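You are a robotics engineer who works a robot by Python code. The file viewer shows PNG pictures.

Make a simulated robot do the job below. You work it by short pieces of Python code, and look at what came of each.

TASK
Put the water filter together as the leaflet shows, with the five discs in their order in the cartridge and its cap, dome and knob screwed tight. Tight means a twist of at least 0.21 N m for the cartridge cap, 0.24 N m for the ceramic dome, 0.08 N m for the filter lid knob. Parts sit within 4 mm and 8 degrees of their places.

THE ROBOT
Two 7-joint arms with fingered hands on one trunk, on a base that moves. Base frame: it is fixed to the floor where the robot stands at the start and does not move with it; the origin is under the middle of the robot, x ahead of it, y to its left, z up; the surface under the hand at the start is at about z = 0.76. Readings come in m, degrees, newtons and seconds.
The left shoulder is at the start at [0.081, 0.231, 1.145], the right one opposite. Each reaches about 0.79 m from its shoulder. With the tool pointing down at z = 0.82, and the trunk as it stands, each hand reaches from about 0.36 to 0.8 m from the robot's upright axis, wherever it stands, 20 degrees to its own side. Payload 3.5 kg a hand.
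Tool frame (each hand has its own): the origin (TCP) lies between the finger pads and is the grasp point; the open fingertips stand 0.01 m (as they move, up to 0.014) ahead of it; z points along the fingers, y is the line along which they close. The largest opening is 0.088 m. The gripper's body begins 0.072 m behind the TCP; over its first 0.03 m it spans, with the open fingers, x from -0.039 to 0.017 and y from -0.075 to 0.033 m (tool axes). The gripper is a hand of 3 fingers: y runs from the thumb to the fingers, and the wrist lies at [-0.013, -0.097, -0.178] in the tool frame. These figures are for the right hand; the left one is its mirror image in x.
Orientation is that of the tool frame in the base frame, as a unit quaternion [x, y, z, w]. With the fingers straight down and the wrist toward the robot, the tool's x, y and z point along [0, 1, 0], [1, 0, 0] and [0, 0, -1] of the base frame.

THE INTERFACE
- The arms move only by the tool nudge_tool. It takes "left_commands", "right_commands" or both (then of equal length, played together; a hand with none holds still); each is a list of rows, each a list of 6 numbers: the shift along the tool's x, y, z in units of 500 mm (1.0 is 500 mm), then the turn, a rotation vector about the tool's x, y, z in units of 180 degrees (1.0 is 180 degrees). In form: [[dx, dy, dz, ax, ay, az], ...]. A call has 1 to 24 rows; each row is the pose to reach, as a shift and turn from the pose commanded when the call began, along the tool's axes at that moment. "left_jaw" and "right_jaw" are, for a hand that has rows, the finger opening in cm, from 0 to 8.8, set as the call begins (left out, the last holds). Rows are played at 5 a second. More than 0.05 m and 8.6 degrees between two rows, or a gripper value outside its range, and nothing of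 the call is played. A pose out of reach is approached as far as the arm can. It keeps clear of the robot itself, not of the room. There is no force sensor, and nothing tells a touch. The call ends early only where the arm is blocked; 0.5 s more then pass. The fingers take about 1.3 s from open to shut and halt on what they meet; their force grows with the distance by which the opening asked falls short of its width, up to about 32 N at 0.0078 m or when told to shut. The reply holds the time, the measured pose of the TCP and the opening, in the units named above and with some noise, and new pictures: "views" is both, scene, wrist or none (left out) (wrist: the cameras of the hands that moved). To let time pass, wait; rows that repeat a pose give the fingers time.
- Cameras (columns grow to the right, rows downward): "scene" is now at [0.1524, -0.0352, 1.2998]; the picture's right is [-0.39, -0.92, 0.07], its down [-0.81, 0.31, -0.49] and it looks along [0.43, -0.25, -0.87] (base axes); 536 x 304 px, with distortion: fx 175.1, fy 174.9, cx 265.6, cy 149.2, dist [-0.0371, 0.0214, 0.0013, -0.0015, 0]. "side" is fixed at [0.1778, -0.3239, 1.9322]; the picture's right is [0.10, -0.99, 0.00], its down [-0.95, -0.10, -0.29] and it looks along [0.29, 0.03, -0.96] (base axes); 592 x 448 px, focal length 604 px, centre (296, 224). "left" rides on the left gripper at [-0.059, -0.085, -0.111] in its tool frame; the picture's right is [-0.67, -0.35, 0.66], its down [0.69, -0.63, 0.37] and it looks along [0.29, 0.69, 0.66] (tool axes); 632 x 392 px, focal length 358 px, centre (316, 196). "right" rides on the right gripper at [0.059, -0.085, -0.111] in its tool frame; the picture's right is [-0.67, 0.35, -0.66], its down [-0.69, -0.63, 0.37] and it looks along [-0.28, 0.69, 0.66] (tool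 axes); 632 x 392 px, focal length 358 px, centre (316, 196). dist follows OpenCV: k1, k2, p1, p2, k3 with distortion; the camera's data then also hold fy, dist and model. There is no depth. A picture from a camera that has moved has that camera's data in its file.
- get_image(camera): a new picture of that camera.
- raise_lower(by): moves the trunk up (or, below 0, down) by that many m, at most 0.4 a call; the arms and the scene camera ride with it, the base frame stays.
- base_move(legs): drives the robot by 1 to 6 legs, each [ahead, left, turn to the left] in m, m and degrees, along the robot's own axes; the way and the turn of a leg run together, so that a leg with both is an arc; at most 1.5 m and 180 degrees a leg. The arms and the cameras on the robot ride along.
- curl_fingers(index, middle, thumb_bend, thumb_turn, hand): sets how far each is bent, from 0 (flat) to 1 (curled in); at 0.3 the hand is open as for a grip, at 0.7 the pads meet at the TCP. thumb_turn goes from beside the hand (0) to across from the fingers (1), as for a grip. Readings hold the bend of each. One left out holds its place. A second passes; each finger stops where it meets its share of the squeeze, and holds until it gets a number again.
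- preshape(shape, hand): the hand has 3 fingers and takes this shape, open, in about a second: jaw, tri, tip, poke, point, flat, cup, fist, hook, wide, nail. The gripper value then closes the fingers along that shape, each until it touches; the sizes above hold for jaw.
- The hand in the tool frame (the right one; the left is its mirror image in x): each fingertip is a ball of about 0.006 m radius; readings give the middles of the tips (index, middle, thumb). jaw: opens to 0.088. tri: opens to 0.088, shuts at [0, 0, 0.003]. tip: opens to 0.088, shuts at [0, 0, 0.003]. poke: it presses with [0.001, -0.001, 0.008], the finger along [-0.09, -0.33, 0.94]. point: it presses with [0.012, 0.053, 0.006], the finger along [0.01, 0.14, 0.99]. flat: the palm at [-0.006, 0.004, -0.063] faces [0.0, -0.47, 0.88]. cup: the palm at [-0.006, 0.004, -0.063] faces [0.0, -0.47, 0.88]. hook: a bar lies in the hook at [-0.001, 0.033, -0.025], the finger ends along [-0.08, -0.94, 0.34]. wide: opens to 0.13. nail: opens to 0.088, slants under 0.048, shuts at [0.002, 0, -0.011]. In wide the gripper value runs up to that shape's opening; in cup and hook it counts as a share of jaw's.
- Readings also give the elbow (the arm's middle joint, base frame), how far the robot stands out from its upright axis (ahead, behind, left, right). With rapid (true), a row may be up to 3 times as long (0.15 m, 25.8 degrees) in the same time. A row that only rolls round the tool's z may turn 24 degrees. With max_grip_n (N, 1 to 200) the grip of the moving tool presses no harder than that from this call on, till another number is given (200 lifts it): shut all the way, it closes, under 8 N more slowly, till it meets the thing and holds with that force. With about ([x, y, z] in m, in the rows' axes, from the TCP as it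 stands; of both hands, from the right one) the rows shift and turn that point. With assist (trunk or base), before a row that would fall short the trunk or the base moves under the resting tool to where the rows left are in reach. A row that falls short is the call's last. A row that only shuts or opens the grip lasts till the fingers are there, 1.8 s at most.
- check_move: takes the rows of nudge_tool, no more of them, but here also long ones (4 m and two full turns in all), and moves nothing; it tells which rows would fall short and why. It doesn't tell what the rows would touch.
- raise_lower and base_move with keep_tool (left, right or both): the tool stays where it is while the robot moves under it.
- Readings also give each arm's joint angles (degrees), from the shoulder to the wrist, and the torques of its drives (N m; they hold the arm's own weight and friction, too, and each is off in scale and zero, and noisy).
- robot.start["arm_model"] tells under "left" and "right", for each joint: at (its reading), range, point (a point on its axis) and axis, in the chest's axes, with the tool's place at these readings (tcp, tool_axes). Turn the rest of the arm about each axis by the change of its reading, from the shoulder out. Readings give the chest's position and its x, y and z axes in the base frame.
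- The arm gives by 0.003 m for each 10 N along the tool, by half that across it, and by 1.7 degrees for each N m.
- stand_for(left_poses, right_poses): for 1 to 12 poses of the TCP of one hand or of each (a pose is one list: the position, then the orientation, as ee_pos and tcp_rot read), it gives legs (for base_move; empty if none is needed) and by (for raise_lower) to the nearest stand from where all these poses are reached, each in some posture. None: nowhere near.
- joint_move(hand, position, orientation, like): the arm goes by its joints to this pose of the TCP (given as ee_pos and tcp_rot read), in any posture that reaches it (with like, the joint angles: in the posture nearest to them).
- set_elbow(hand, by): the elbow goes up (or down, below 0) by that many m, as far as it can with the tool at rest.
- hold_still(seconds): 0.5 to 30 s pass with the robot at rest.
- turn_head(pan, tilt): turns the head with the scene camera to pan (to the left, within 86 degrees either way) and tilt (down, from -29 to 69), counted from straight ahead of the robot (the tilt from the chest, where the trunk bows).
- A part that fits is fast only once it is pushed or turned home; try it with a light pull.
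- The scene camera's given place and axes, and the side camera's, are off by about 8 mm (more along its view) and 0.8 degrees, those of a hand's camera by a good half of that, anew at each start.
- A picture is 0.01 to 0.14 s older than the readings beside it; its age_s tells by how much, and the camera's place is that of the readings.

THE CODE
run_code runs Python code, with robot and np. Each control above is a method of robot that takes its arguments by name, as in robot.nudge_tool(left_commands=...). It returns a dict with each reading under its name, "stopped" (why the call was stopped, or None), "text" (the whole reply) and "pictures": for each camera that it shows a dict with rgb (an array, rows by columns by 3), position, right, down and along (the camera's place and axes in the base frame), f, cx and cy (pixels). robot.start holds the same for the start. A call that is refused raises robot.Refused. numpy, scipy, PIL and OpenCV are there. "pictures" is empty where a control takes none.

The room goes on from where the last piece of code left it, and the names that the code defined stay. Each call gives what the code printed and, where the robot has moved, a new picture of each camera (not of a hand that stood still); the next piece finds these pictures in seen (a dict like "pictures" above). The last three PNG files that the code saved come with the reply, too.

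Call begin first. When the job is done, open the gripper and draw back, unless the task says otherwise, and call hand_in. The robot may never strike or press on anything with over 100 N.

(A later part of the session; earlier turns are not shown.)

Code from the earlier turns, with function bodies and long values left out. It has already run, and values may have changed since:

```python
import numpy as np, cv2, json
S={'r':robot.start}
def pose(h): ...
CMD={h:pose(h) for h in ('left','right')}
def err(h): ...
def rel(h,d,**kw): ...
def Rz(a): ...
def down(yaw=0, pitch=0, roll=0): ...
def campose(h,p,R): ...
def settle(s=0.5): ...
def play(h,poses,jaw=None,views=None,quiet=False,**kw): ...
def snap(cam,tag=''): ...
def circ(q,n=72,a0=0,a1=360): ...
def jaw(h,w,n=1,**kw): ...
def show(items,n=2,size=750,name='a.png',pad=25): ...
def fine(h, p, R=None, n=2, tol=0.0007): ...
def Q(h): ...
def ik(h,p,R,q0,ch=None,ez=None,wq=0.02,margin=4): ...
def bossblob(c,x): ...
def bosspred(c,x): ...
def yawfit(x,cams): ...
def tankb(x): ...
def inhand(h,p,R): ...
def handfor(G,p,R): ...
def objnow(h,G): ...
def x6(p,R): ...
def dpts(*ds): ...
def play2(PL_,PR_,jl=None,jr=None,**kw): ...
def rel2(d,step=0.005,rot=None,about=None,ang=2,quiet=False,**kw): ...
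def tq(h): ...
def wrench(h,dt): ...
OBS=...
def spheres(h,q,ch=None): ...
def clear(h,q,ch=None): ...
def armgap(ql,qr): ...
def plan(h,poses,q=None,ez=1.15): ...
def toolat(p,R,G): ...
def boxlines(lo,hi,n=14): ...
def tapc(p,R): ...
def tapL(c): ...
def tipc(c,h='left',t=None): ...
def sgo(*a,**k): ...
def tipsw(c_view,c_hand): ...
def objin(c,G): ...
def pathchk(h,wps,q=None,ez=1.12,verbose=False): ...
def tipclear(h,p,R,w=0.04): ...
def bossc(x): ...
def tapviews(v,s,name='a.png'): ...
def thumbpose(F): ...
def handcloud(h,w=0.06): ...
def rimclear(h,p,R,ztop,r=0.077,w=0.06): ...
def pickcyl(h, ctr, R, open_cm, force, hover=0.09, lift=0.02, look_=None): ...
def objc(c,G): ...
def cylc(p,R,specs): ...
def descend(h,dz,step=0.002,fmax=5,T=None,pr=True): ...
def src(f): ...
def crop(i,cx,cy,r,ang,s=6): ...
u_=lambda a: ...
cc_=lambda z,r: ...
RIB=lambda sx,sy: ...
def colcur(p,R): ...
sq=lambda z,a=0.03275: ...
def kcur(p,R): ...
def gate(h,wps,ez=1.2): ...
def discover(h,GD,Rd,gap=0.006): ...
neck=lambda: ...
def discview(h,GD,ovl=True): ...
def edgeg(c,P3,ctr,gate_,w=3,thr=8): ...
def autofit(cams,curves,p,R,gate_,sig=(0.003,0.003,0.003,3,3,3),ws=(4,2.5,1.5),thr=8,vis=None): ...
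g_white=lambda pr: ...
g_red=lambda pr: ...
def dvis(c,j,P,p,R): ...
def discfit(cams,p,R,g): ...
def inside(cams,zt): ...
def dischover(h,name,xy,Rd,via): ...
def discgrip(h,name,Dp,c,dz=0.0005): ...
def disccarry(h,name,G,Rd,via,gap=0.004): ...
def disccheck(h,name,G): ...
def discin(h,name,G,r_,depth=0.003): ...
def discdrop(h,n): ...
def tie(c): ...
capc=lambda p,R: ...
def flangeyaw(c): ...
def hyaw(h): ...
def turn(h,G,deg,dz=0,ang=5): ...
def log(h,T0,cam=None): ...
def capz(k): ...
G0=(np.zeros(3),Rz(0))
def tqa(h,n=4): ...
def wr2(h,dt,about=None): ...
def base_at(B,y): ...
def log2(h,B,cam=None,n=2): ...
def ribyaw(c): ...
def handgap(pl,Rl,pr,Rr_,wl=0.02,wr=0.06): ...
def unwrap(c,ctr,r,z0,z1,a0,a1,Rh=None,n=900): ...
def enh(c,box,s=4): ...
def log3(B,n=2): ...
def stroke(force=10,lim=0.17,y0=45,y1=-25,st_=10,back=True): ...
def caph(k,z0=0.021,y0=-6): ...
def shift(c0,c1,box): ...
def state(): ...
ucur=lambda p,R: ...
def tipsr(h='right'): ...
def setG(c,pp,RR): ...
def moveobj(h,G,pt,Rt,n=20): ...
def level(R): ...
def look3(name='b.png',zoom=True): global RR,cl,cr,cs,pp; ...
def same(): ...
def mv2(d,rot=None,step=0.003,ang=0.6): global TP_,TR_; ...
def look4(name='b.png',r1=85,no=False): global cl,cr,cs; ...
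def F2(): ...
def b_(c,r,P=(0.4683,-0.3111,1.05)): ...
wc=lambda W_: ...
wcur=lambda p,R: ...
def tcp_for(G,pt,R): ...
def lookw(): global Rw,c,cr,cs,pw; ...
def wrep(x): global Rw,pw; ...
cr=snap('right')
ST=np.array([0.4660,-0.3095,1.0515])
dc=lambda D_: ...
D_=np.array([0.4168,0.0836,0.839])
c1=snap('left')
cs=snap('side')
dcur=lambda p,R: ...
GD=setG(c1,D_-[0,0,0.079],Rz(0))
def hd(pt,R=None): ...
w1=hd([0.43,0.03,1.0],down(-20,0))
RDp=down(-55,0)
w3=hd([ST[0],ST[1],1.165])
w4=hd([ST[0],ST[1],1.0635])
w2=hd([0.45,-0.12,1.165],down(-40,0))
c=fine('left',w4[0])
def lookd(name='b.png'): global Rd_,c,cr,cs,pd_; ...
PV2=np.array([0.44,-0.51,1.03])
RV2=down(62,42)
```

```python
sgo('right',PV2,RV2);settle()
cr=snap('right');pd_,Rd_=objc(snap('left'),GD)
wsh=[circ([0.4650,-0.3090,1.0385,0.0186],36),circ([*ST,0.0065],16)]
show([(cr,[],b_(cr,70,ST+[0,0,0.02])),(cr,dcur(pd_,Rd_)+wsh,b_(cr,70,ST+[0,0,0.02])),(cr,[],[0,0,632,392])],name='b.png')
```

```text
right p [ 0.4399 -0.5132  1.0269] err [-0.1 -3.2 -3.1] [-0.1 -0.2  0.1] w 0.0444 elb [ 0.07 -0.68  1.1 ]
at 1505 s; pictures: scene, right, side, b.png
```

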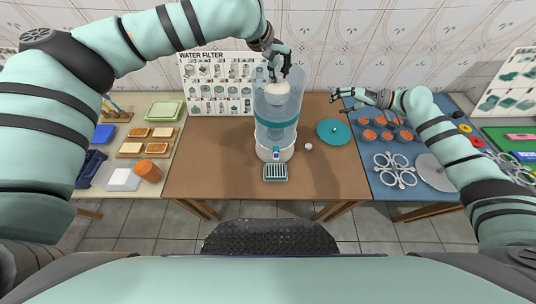

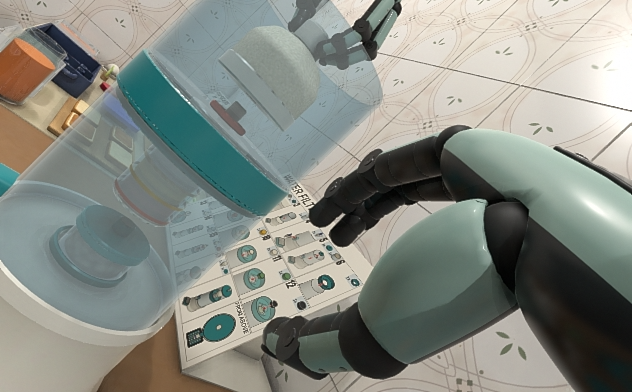

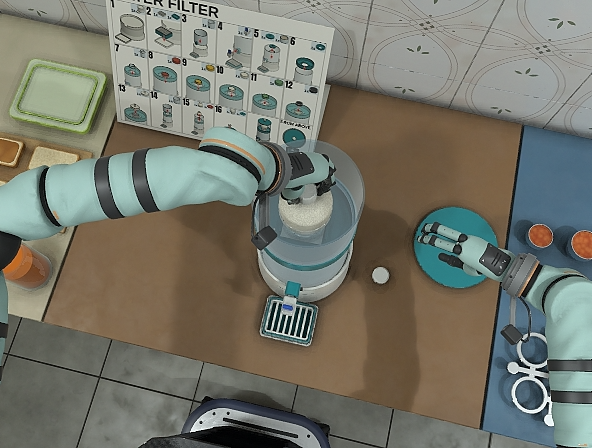

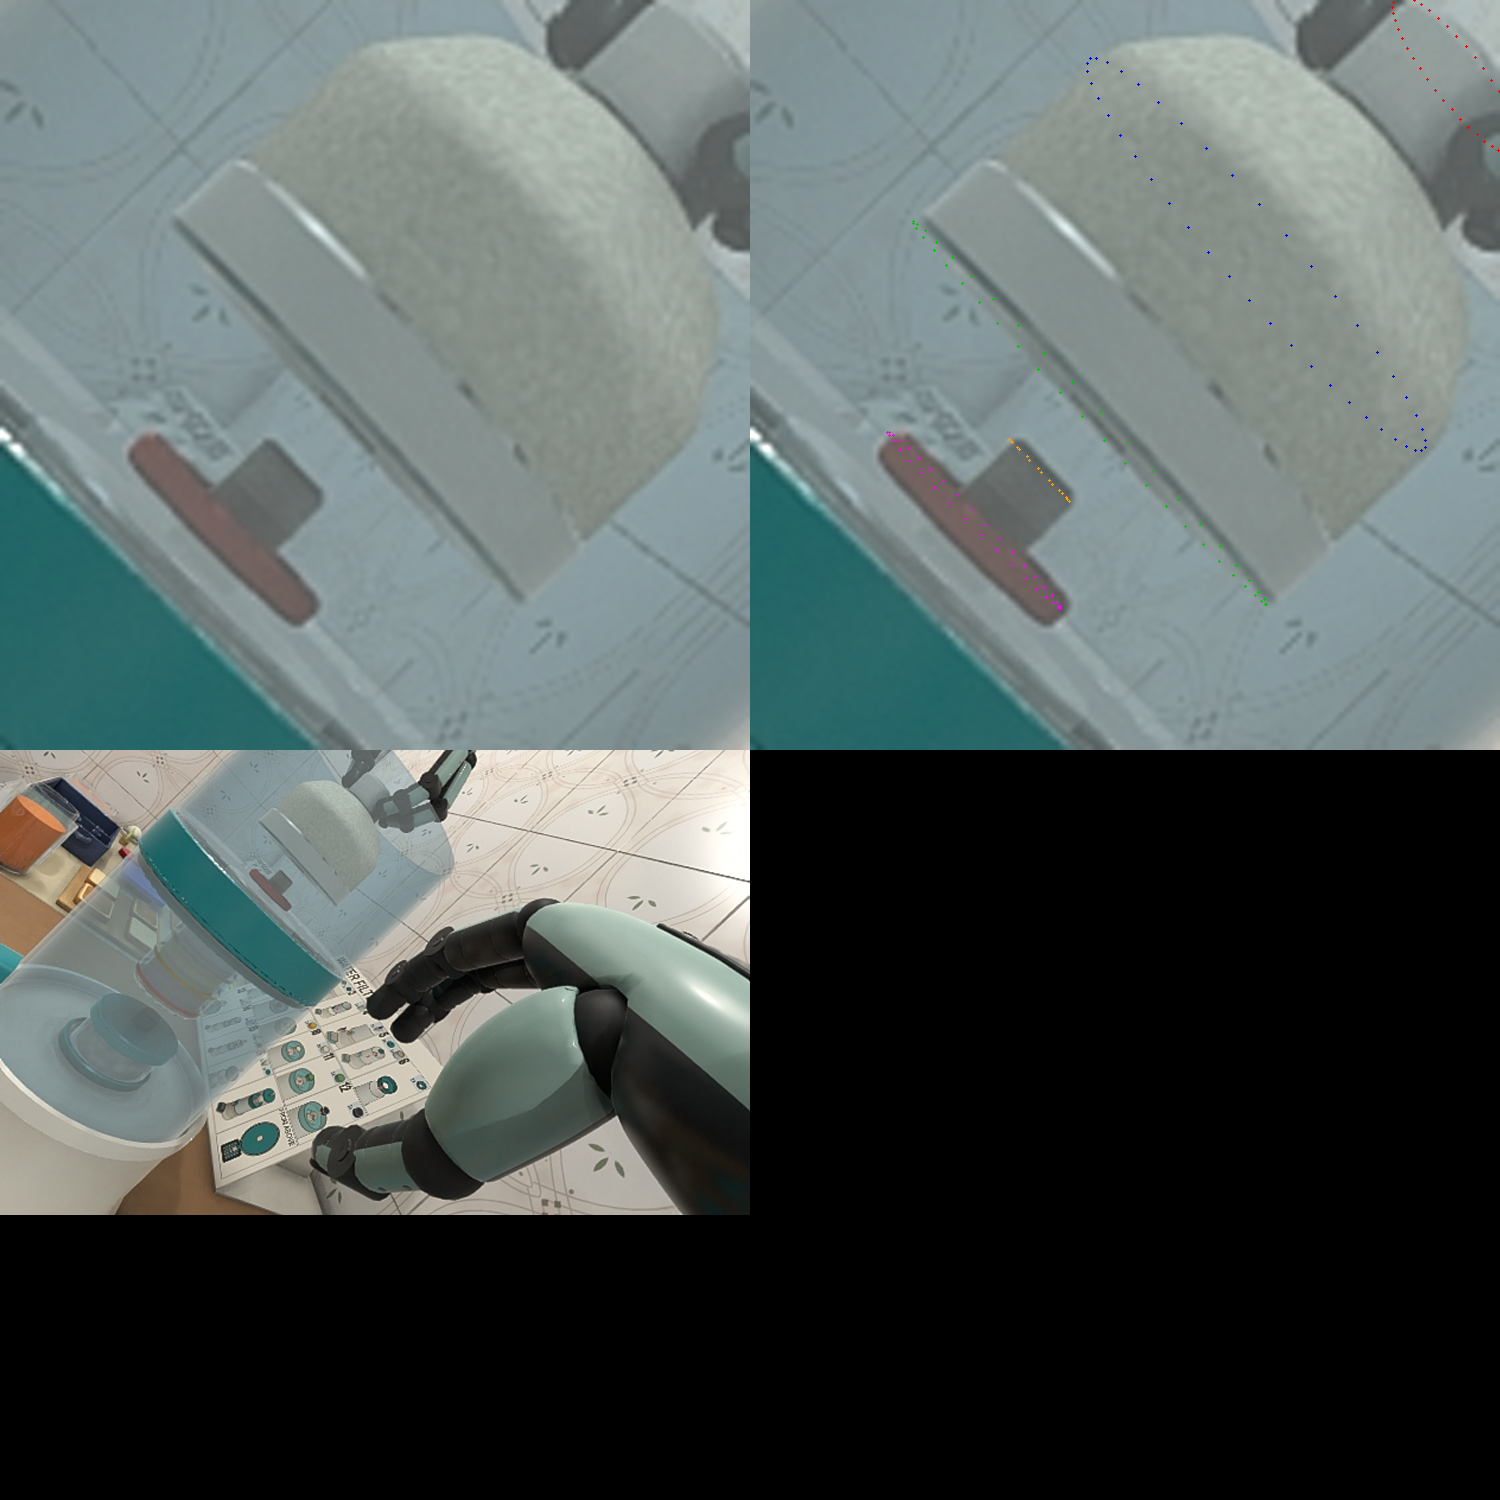

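```python
rel('left',[-0.0005,-0.0010,-0.008],step=0.002);settle()
crs=[snap('right')];c=snap('left');cs=snap('side');print(objc(c,GD)[0])
T=tq('left');hit=descend('left',0.018,step=0.0015,fmax=4.5,T=T);print(hit)
settle();crs.append(snap('right'));c=snap('left');cs2=snap('side');pd_,Rd_=objc(c,GD);print(pd_,c['tips'])
show([(crs[0],[],b_(cr,70,ST+[0,0,0.02])),(crs[1],[],b_(cr,70,ST+[0,0,0.02])),(cs2,dcur(pd_,Rd_)+wsh,b_(cs,55,ST+[0,0,0.02])),(c,dcur(pd_,Rd_),[260,170,500,392])],name='b.png')
```

```text
left p [ 0.4671 -0.3103  1.13  ] err [-2.2  0.7  5. ] [0.1 0.3 0.1] w 0.0217 elb [0.32 0.05 1.28]
[ 0.4655 -0.3097  1.0561]
1.1235 [-2.2  0.4  4.3] [ 0.1 -0.5  0.8]
1.122 [-1.1  1.4  4.3] [-1.7  0.7  0.5]
1.1205 [-1.8  0.2  3.7] [-1.3  0.2 -0.1]
1.119 [-2.  -0.2  2. ] [-0.6 -0.2  1.1]
1.1175 [-2.9 -0.9  4.3] [-0.4  0.6  1.1]
1.116 [-1.5 -0.3  2.5] [0.1 1.  0. ]
1.1145 [-1.3 -0.3  3.7] [-2.3  1.9  2.6]
1.113 [-3.2 -1.4  6.2] [-1.   0.5  2.8]
1.1115 [-3.2 -1.7  7.5] [-2.9  1.8  5.2]
True
[ 0.4662 -0.3116  1.0455] [[-0.0071, 0.015, 0.003], [0.0081, 0.0162, 0.003], [-0.0002, -0.0191, 0.0029]]
at 1512 s; pictures: scene, left, side, b.png
```

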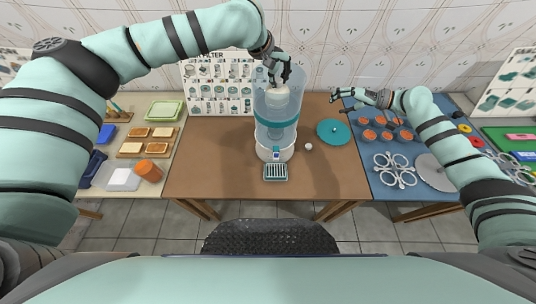

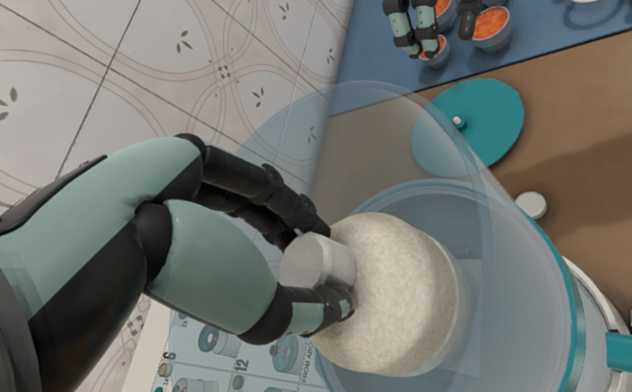

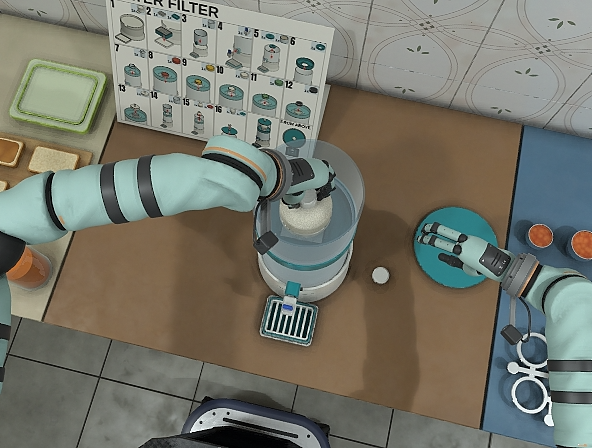

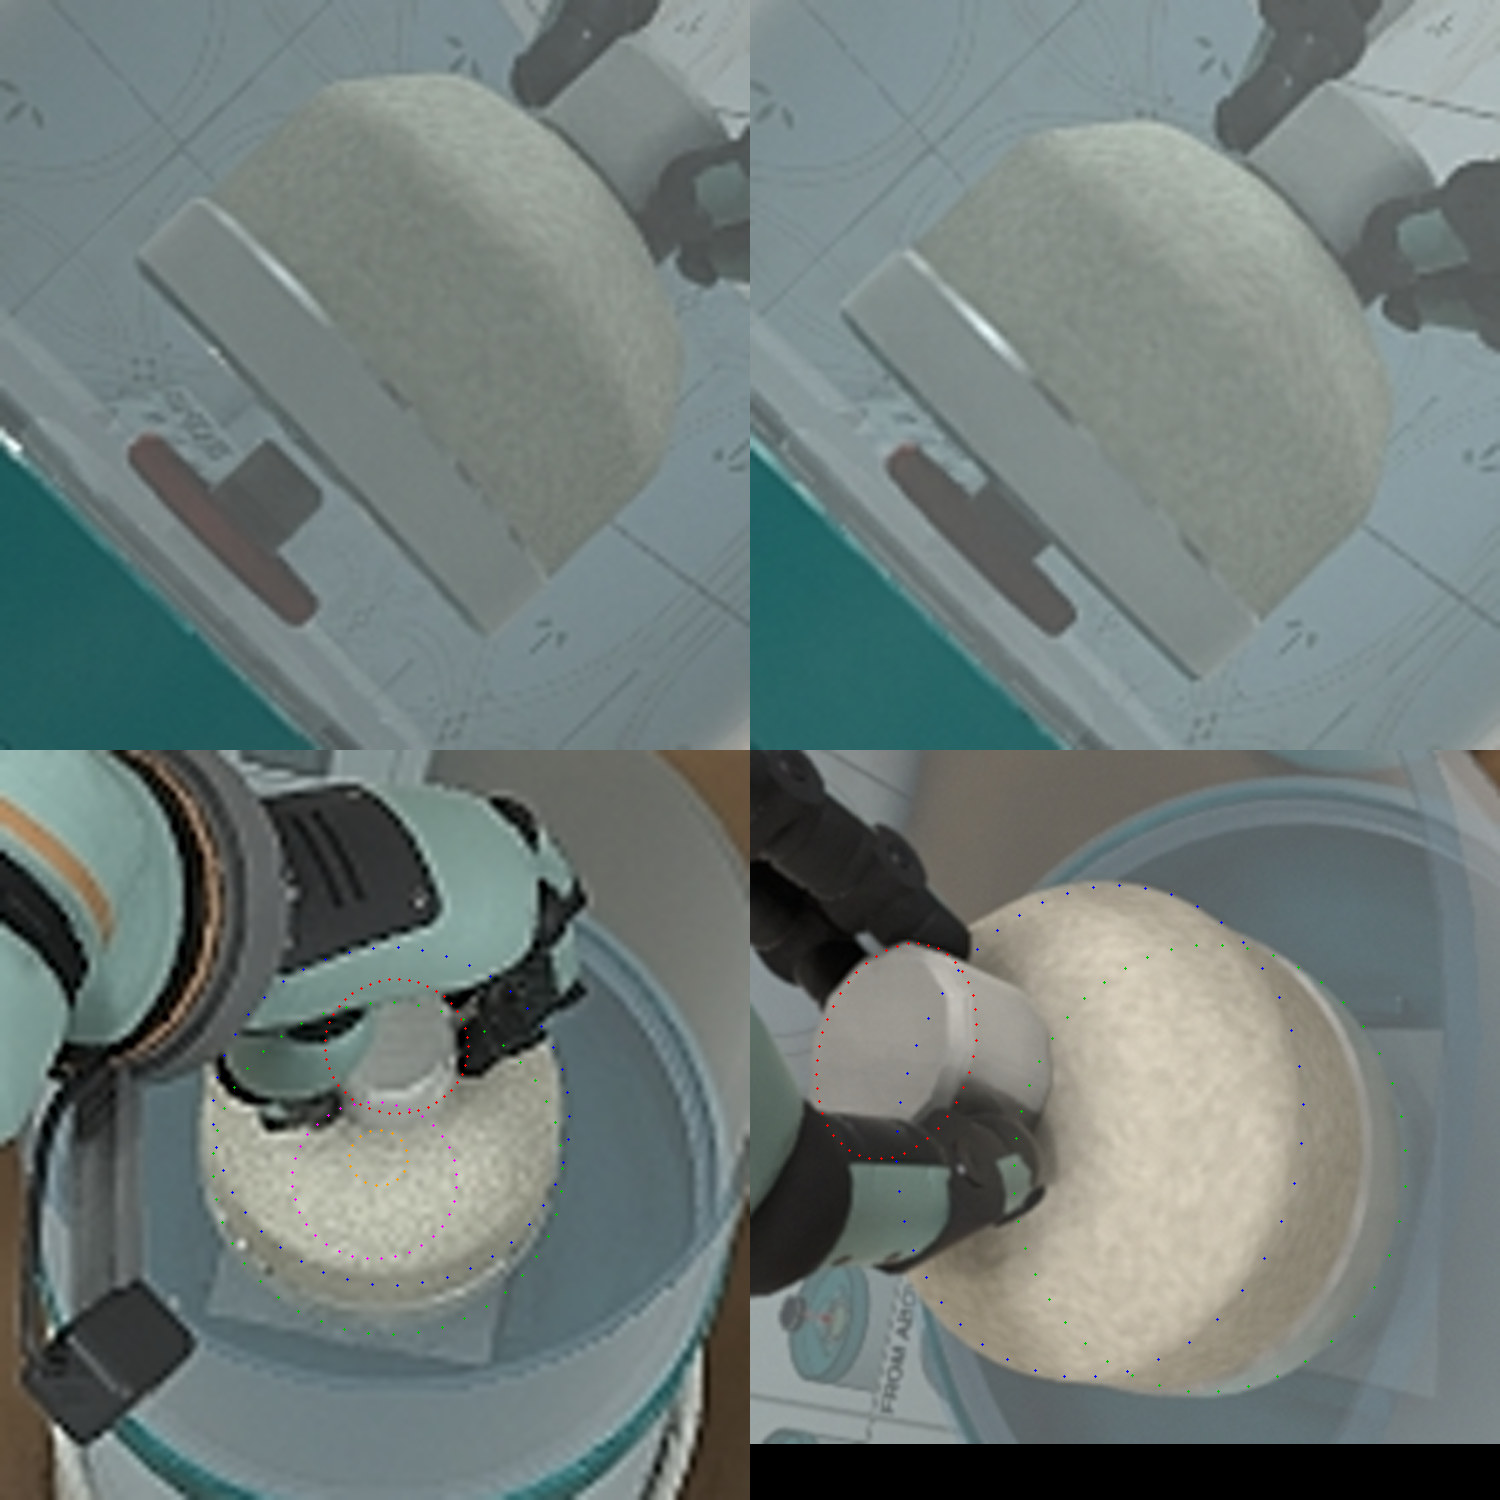

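```python
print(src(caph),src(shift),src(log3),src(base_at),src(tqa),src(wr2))
T1=tq('left')
for i in range(3):
    turn('left',G0,-10,-0.00008);dt=tq('left')-T1;print(round(hyaw('left')),dt.round(2),wrench('left',tq('left')-T).round(2),err('left')[0].round(1))
settle();crs=[snap('right')];cs=snap('side')
jaw('left',4.4);settle();crs.append(snap('right'));c=snap('left');cs2=snap('side')
show([(crs[0],[],b_(cr,70,ST+[0,0,0.02])),(crs[1],[],b_(cr,70,ST+[0,0,0.02])),(cs2,[],b_(cs,55,ST+[0,0,0.02])),(c,[],[260,170,500,392])],name='b.png')
```

```text
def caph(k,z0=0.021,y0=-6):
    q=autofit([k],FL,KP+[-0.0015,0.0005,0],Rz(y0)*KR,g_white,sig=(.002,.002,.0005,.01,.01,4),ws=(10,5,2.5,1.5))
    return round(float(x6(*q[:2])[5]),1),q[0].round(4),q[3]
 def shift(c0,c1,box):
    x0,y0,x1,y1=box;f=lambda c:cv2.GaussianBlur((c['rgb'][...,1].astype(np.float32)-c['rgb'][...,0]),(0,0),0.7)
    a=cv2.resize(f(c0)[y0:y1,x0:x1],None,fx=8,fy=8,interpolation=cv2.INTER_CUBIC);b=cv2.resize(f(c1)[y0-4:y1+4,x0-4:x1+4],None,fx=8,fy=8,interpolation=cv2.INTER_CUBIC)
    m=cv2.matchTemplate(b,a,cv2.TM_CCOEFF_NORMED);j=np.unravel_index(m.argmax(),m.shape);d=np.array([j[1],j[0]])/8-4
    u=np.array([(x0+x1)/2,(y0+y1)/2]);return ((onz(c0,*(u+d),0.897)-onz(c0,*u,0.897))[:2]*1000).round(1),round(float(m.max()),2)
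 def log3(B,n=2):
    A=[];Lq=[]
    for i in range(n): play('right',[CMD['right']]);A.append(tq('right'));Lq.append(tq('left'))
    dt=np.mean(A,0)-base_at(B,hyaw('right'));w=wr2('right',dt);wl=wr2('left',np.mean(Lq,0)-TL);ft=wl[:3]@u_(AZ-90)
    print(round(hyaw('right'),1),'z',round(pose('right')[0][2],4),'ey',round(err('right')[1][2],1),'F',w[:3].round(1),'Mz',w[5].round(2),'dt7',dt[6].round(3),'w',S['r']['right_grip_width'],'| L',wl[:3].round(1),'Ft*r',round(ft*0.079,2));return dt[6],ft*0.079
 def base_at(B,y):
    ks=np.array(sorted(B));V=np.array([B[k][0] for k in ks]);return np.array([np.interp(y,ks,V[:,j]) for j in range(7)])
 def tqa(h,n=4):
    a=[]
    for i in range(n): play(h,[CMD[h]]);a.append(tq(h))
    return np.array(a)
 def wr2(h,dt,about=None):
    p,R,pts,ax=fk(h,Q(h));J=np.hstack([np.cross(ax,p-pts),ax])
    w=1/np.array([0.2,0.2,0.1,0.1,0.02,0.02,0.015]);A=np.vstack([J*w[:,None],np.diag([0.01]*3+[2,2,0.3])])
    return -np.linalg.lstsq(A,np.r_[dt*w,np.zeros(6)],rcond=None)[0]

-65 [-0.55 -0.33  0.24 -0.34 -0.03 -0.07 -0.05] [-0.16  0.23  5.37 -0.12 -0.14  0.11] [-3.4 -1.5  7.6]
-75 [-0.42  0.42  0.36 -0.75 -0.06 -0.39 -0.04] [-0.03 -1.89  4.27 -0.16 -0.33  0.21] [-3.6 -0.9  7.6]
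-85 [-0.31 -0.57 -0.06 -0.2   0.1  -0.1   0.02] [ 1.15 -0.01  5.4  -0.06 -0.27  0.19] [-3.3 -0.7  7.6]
at 1517 s; pictures: scene, left, side, b.png
```

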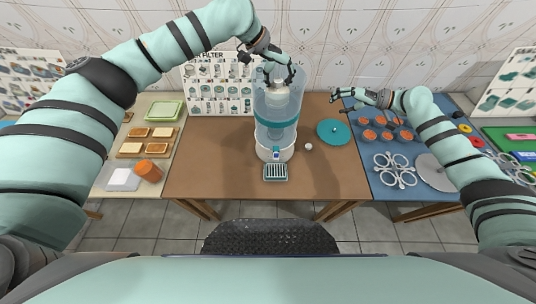

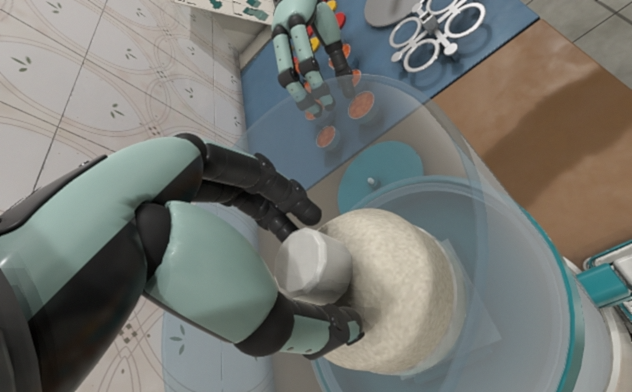

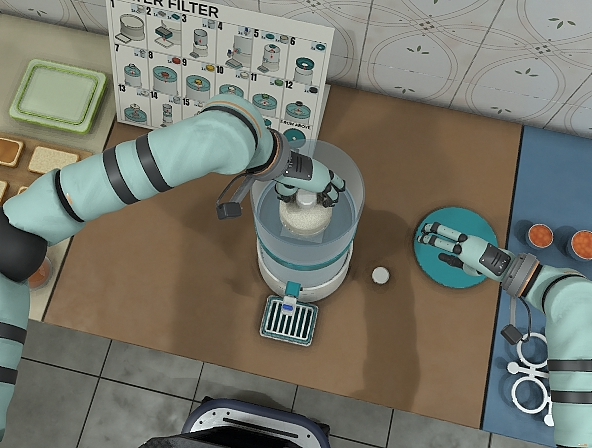

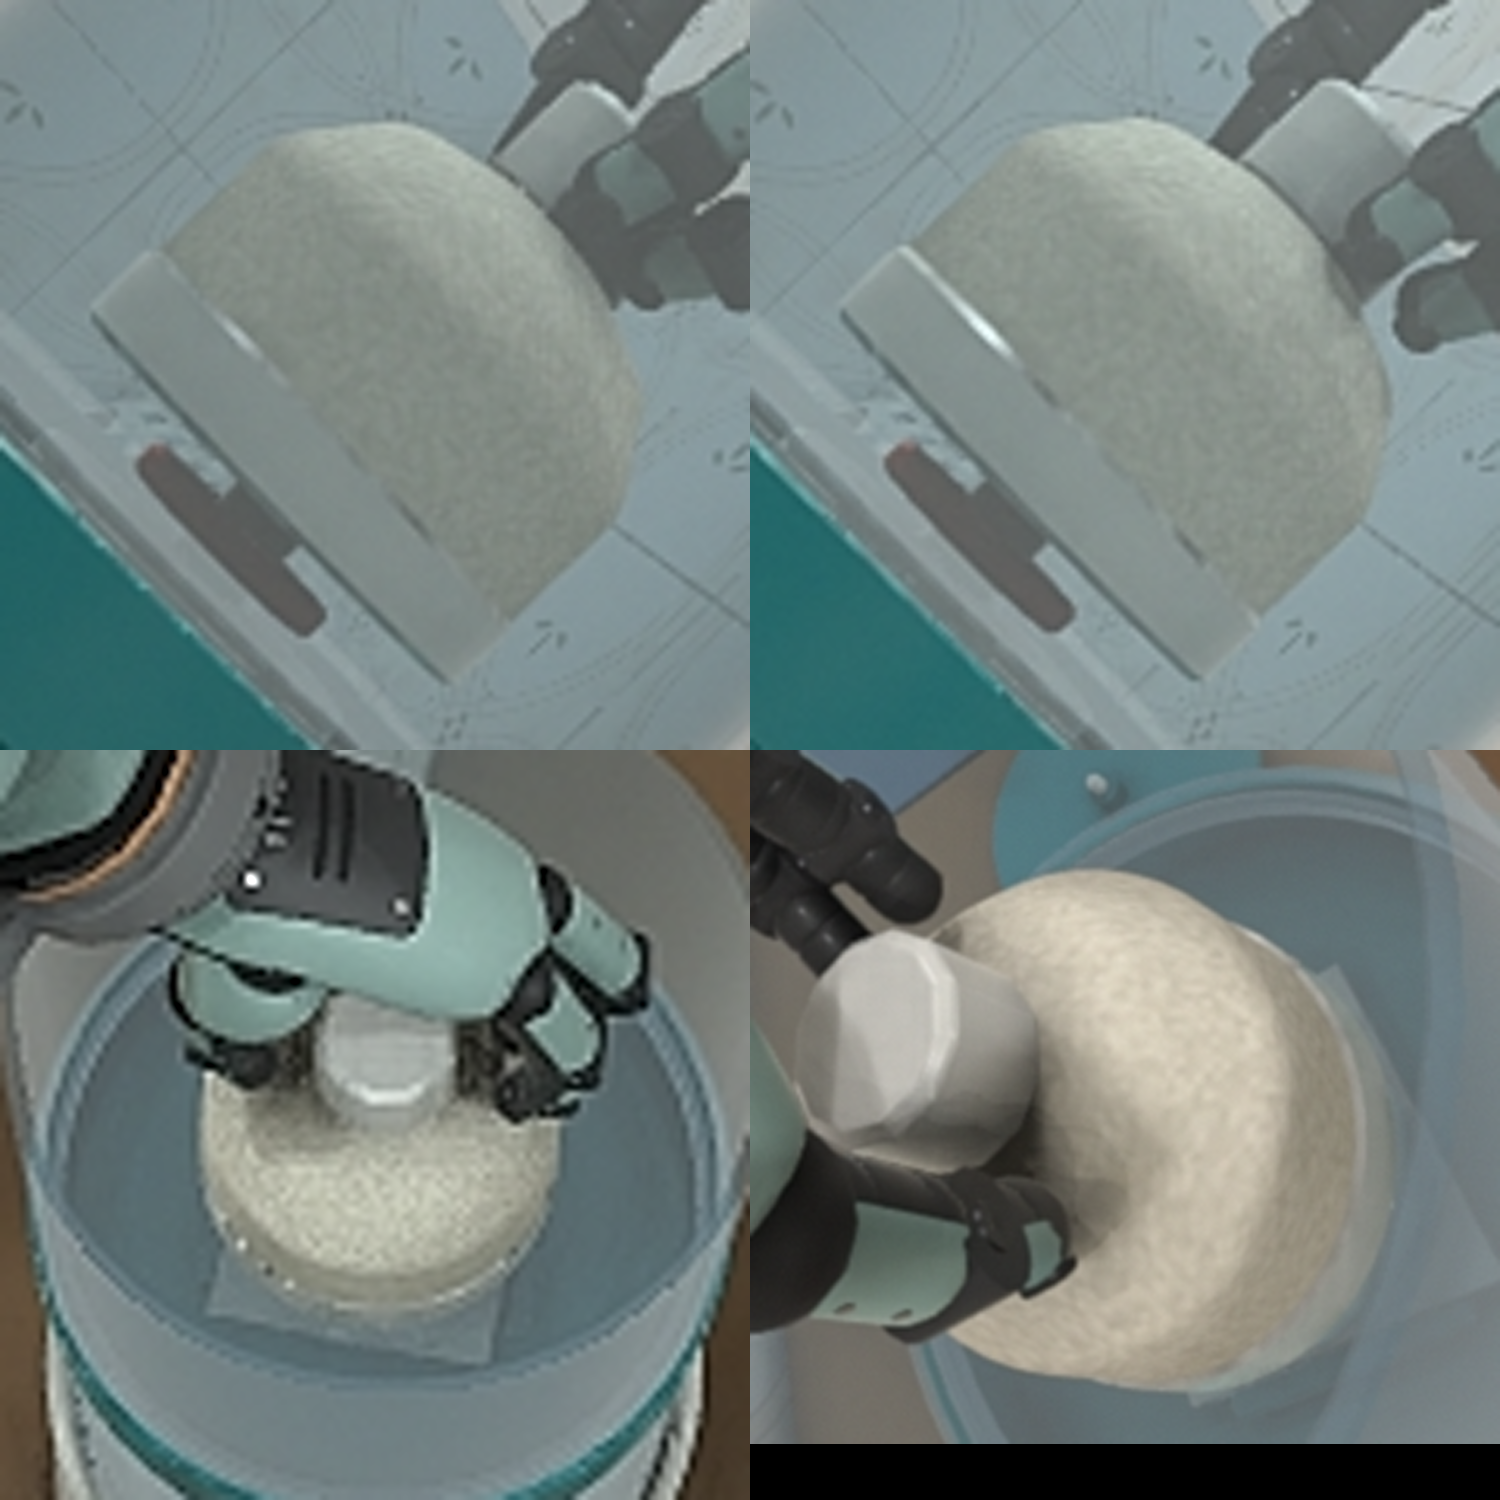

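```python
rel('left',[0,0,0.003],quiet=True);jaw('left',4.8)
p,R=CMD['left'];gate('left',[(p,down(y)) for y in (-55,-25,14)],ez=1.3)
def sweep(h,y0,y1,st_=10):
    B={}
    turn(h,G0,y0+4-hyaw(h),ang=8);turn(h,G0,-4)
    y=y0
    while True:
        A=[];E=[]
        for i in range(3): play(h,[CMD[h]]);A.append(tq(h));E.append(err(h)[0])
        B[round(y)]=(np.mean(A,0),np.mean(E,0));print(round(y),B[round(y)][1].round(1),B[round(y)][0].round(2))
        if y<=y1+0.1: break
        turn(h,G0,-st_);y-=st_
    return B
BL=sweep('left',10,-80,15)
c=snap('left');print(c['tool'][0],CMD['left'][0])
```

```text
left gate err 0.0 j4 79 91 end [  97.   22.  -77.   82.   97. -114.  137.]
10 [-2.8 -1.2  3.9] [13.1   1.9   5.69 -1.74 -0.15 -0.19  0.27]
-5 [-2.8  1.2  2.3] [13.17  1.35  6.15 -1.45 -0.13 -0.14  0.27]
-20 [-2.3 -0.5  3.5] [13.46  1.22  6.21 -0.8  -0.07 -0.01  0.27]
-35 [-2.8 -0.9  2. ] [13.43  1.25  6.09 -0.76 -0.01  0.11  0.25]
-50 [-2.9 -0.5  3.5] [13.56  1.47  6.38 -0.53  0.02  0.26  0.29]
-65 [-3.6 -1.1  3.7] [13.62  1.06  6.19 -0.11  0.09  0.38  0.27]
-80 [-1.7 -1.1  4.3] [13.92  1.55  6.29  0.59  0.24  0.46  0.3 ]
[ 0.4679 -0.3115  1.1178] [ 0.4693 -0.311   1.1142]
at 1534 s; pictures: scene, left, side
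```

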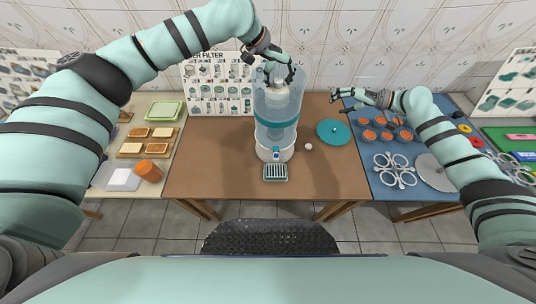

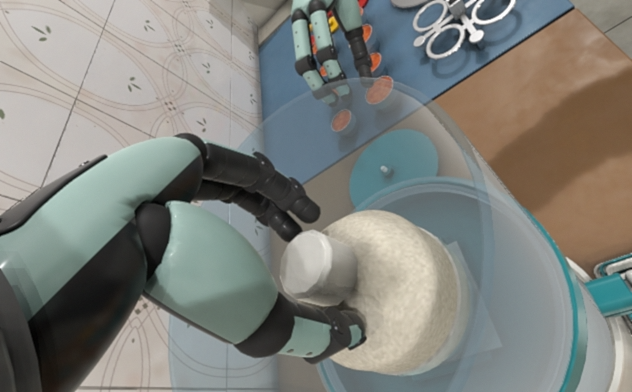

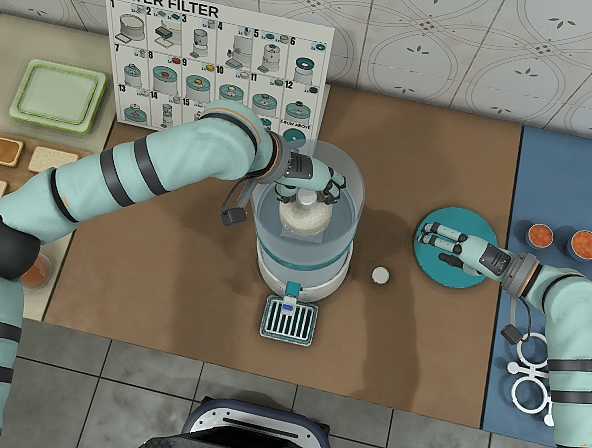

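```python
def logh(h,B,n=2):
    A=[]
    for i in range(n): play(h,[CMD[h]]);A.append(tq(h))
    dt=np.mean(A,0)-base_at(B,hyaw(h));w=wr2(h,dt)
    print(round(hyaw(h),1),'z',round(pose(h)[0][2],4),'ey',round(err(h)[1][2],1),'F',w[:3].round(1),'Mz',w[5].round(2),'dt7',dt[6].round(3),'w',S['r'][h+'_grip_width']);return dt[6],w
def lstroke(force=12,lim=0.1,y0=10,y1=-80,st_=15,press=0.002,pitch=0.00275):
    h='left'
    turn(h,G0,y0+4-hyaw(h),ang=8);turn(h,G0,-4)
    jaw(h,3.4);jaw(h,0,max_grip_n=force);rel(h,[0,0,-press],quiet=True);logh(h,BL);hit=False
    while hyaw(h)>y1+0.1:
        turn(h,G0,-st_,-pitch*st_/360);t7,w=logh(h,BL)
        if abs(t7)>lim: hit=True;break
    rel(h,[0,0,press],quiet=True);jaw(h,4.8);settle();return hit
rel('left',[0.001,0,0.0015],quiet=True)
crs=[snap('right')];css=[snap('side')]
for k in range(2):
    hit=lstroke();crs.append(snap('right'));css.append(snap('side'))
    if hit: break
def showgap():
    show([(crs[0],[],b_(cr,45,ST)),(crs[-1],[],b_(cr,45,ST)),(css[0],[],b_(cs,45,ST)),(css[-1],[],b_(cs,45,ST))],name='b.png')
showgap()
```

```text
10.0 z 1.1188 ey -0.2 F [-0.6 -0.7  1.4] Mz -0.05 dt7 -0.028 w 0.0239
-5.0 z 1.1185 ey -0.2 F [-1.5 -0.4  2.8] Mz 0.19 dt7 -0.027 w 0.0246
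-20.0 z 1.1182 ey 0.0 F [-1.4 -0.3  2. ] Mz 0.18 dt7 -0.08 w 0.0247
-35.0 z 1.1181 ey 0.0 F [-2.6  0.6  3. ] Mz 0.14 dt7 -0.058 w 0.0247
-50.0 z 1.118 ey -0.0 F [-3.2  1.4  2.2] Mz 0.13 dt7 -0.082 w 0.0248
-65.0 z 1.1182 ey -0.0 F [-2.3 -0.3  1.6] Mz 0.14 dt7 -0.063 w 0.0248
-80.0 z 1.1182 ey 0.3 F [0.9 0.6 1. ] Mz -0.05 dt7 -0.08 w 0.0248
10.0 z 1.1192 ey 0.1 F [-0.3  0.6  1.6] Mz 0.08 dt7 -0.058 w 0.0247
-5.0 z 1.119 ey 0.1 F [-1.2  0.1  3.7] Mz 0.33 dt7 -0.087 w 0.0242
-20.0 z 1.1189 ey -0.0 F [-0.8 -0.3  2.8] Mz 0.27 dt7 -0.005 w 0.0242
-35.0 z 1.1189 ey 0.0 F [-1.8  1.5  2.8] Mz 0.06 dt7 -0.043 w 0.0232
-50.0 z 1.1163 ey -0.0 F [1.2 0.3 2.5] Mz 0.05 dt7 -0.042 w 0.0239
-65.0 z 1.1163 ey -0.2 F [ 1.5 -0.3  2.6] Mz 0.15 dt7 -0.093 w 0.0229
-80.0 z 1.1162 ey -0.0 F [ 1.  -0.7  1.8] Mz 0.03 dt7 -0.035 w 0.024
at 1573 s; pictures: scene, side, b.png
```

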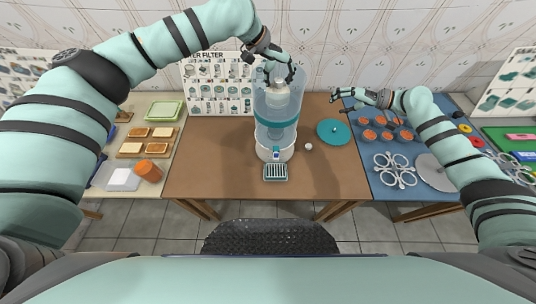

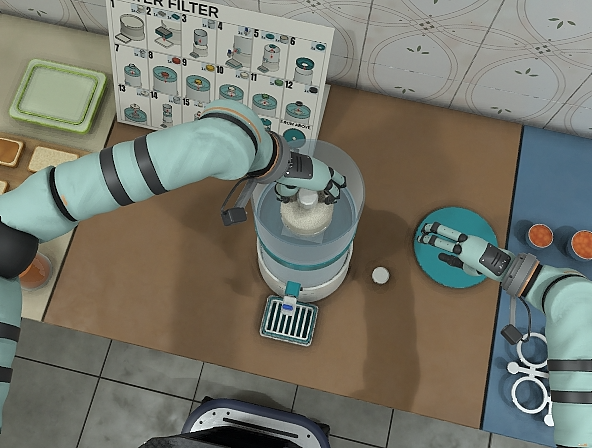

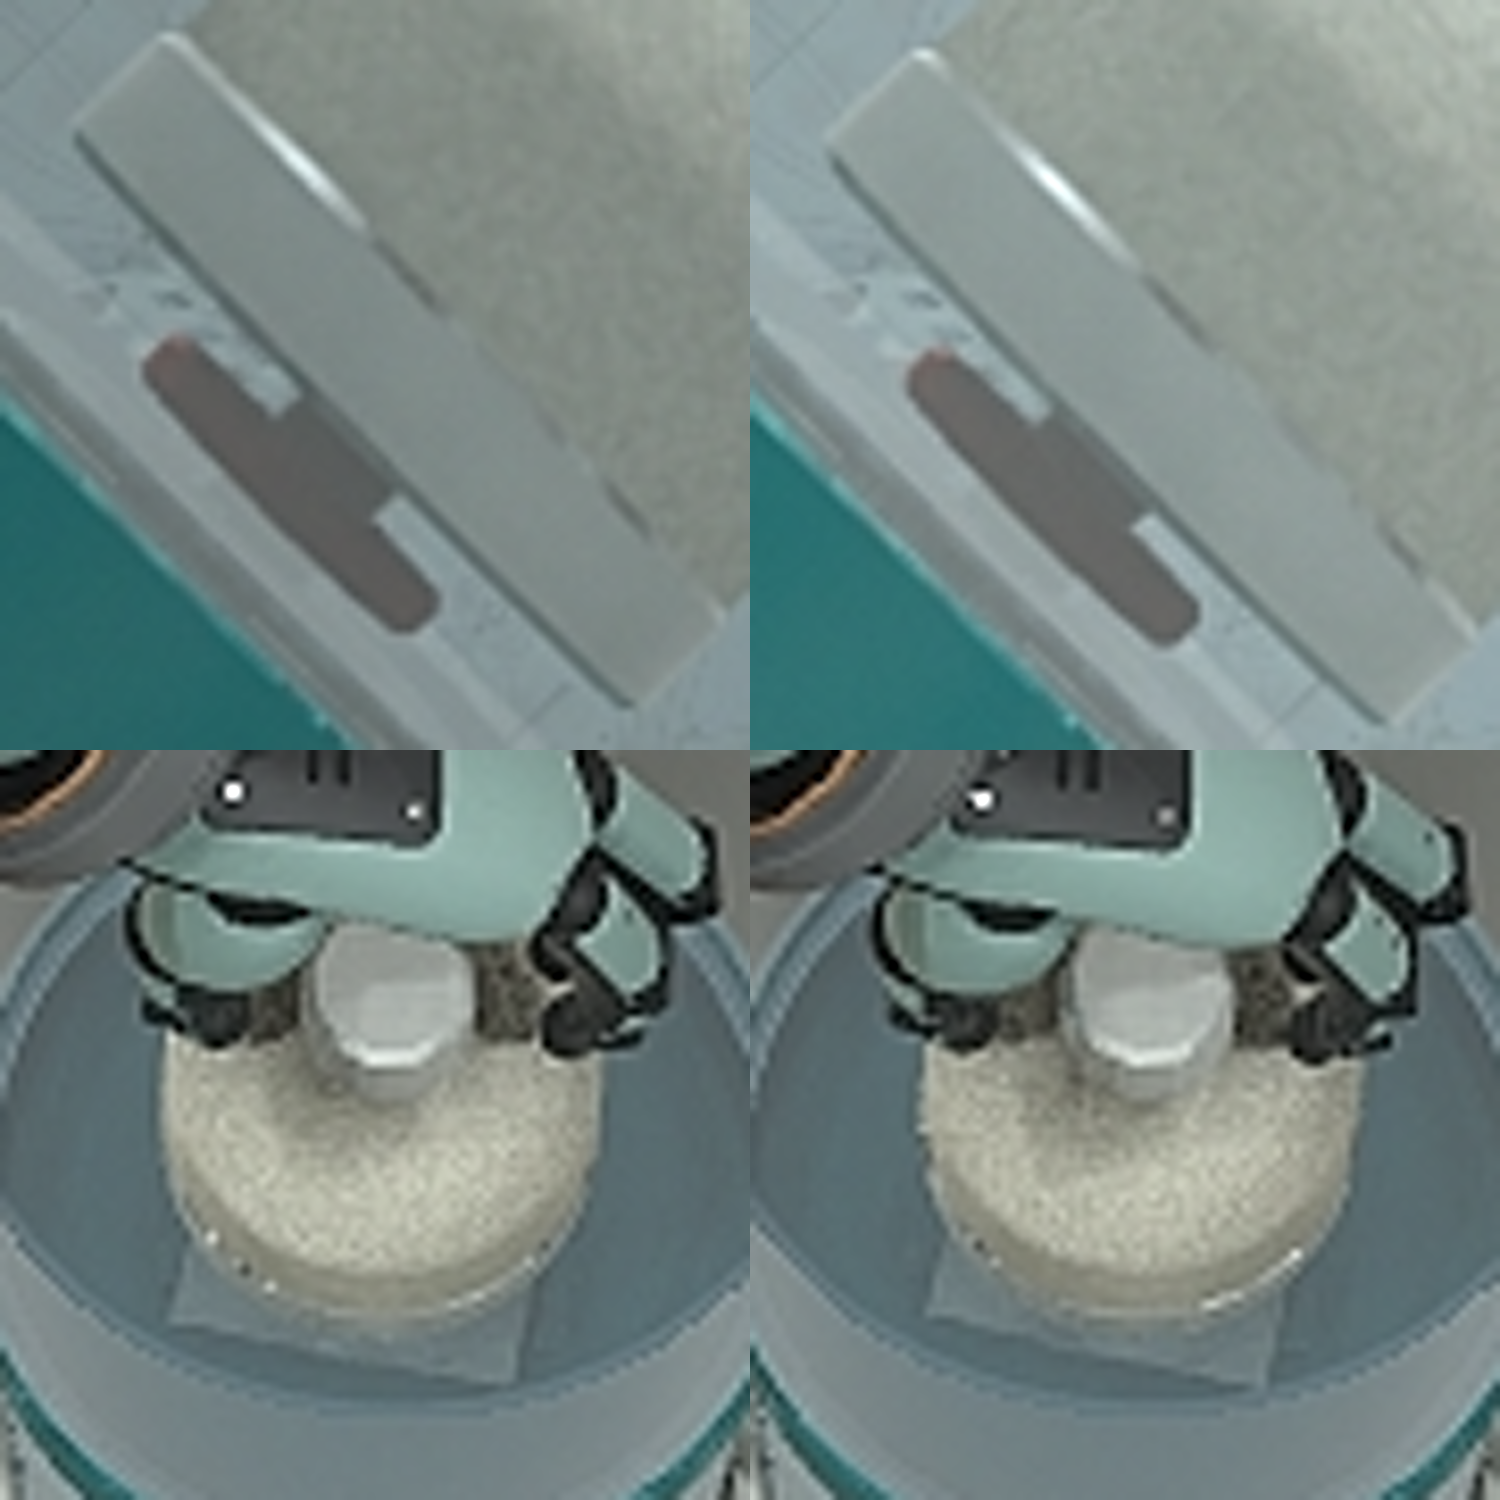

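```python
CT_=np.array([0.4683,-0.3111,0])
for az in (-70,-85,-100,-115):
  for pt in (15,25):
    Rr=down(az+180,pt);pr=CT_+u_(az)*0.078+[0,0,1.122]
    q,e,el=ik('right',pr,Rr,Q('right'),ez=1.2)
    print(az,pt,round(e,1),q.round(0),[round(handgap(np.array([0.4683,-0.3111,1.115]),down(y),pr,Rr,wl=0.048,wr=0.02)*1000) for y in (14,0,-20,-40,-55,-70,-85)])
```

```text
-70 15 1.2 [  87.   20.  -31.   13.  152. -139.  -47.] [32, 22, 8, -2, 0, -1, -3]
-70 25 9.8 [  85.   20.  -25.   11.  158. -142.  -45.] [36, 25, 11, 3, 4, 3, 1]
-85 15 0.0 [  70.   37.  -38.   59.  147. -107.  -35.] [36, 32, 18, 4, -2, 0, -1]
-85 25 0.0 [  68.   38.  -38.   56.  155. -105.  -42.] [40, 36, 22, 8, 3, 4, 3]
-100 15 0.0 [ 64.  48. -41.  81. 135. -84. -26.] [28, 36, 29, 14, 4, -2, 0]
-100 25 0.0 [ 61.  50. -42.  80. 144. -75. -38.] [32, 40, 33, 18, 8, 3, 4]
-115 15 0.0 [ 59.  54. -41.  98. 118. -68.  -8.] [7, 27, 38, 25, 14, 4, -2]
-115 25 0.0 [ 55.  58. -42.  99. 123. -54. -22.] [12, 32, 42, 29, 18, 8, 3]
at 1573 s; pictures: none, as the robot has not moved
```

```python
turn('left',G0,-15-hyaw('left'),ang=8)
cs=snap('side')
q=autofit([cs],[circ([0,0,0,0.0795],120)],np.r_[0.4683,-0.3111,1.1392],Rz(0),lambda pr:pr[:,2]-pr[:,0],sig=(.003,.003,.00001,.01,.01,.01),ws=(5,3,2),thr=4);print(q[0],q[3])
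AZR=-110;RH=down(AZR+180,24);CT_=np.array([0.4683,-0.3111,0])
pr=CT_+u_(AZR)*0.0775+[0,0,1.122]
w1=(np.array([0.42,-0.49,1.18]),down(66,28));w2=(pr+[0,0,0.05]+u_(AZR)*0.003,RH);w3=(pr,RH)
pathchk('right',[w1,w2,w3],ez=1.2);gate('right',[w1,w2,w3],ez=1.2)
print([handgap(*CMD['left'],*w,wl=0.048,wr=0.03) for w in (w1,w2,w3)])
sgo('right',*w1,jaw=3.0,cmin=0);sgo('right',*w2,step=0.015,cmin=0);c=fine('right',w2[0])
rel('right',w3[0]-w2[0],step=0.008);c=fine('right',w3[0])
cs=snap('side');cl=snap('left')
show([(c,[circ([0.4683,-0.3111,1.139,0.078],120)],[150,100,450,392]),(cs,[],b_(cs,100,ST)),(cl,[],[250,0,632,392])],name='b.png')
```

```text
[ 0.4686 -0.3105  1.1392] [64]
right max err 0.0 j4 85 94 min clear (0.134, 'filter', 16) end [ 58.  56. -43.  93. 131. -61. -28.]
right gate err 0.0 j4 85 94 end [ 58.  56. -43.  93. 131. -61. -28.]
[0.107, 0.0301, 0.0365]
right p [ 0.4201 -0.4914  1.1763] err [ 0.1 -1.4 -3.7] [-0.3 -0.  -0. ] w 0.0304 elb [ 0.09 -0.73  1.21]
right p [ 0.4392 -0.3885  1.171 ] err [-1.6 -1.8 -1. ] [-0.1 -0.3 -0.1] w 0.0307 elb [ 0.16 -0.68  1.2 ]
fine right [ 0.441  -0.3864  1.1717] [ 0.2  0.3 -0.3]
right p [ 0.4422 -0.3829  1.1217] err [-0.6 -0.2 -1.4] [-0.1 -0.3 -0.1] w 0.0307 elb [ 0.15 -0.68  1.18]
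fine right [ 0.4413 -0.3828  1.1218] [-0.5  1.1 -0.2]
at 1585 s; pictures: scene, right, left, side, b.png
```

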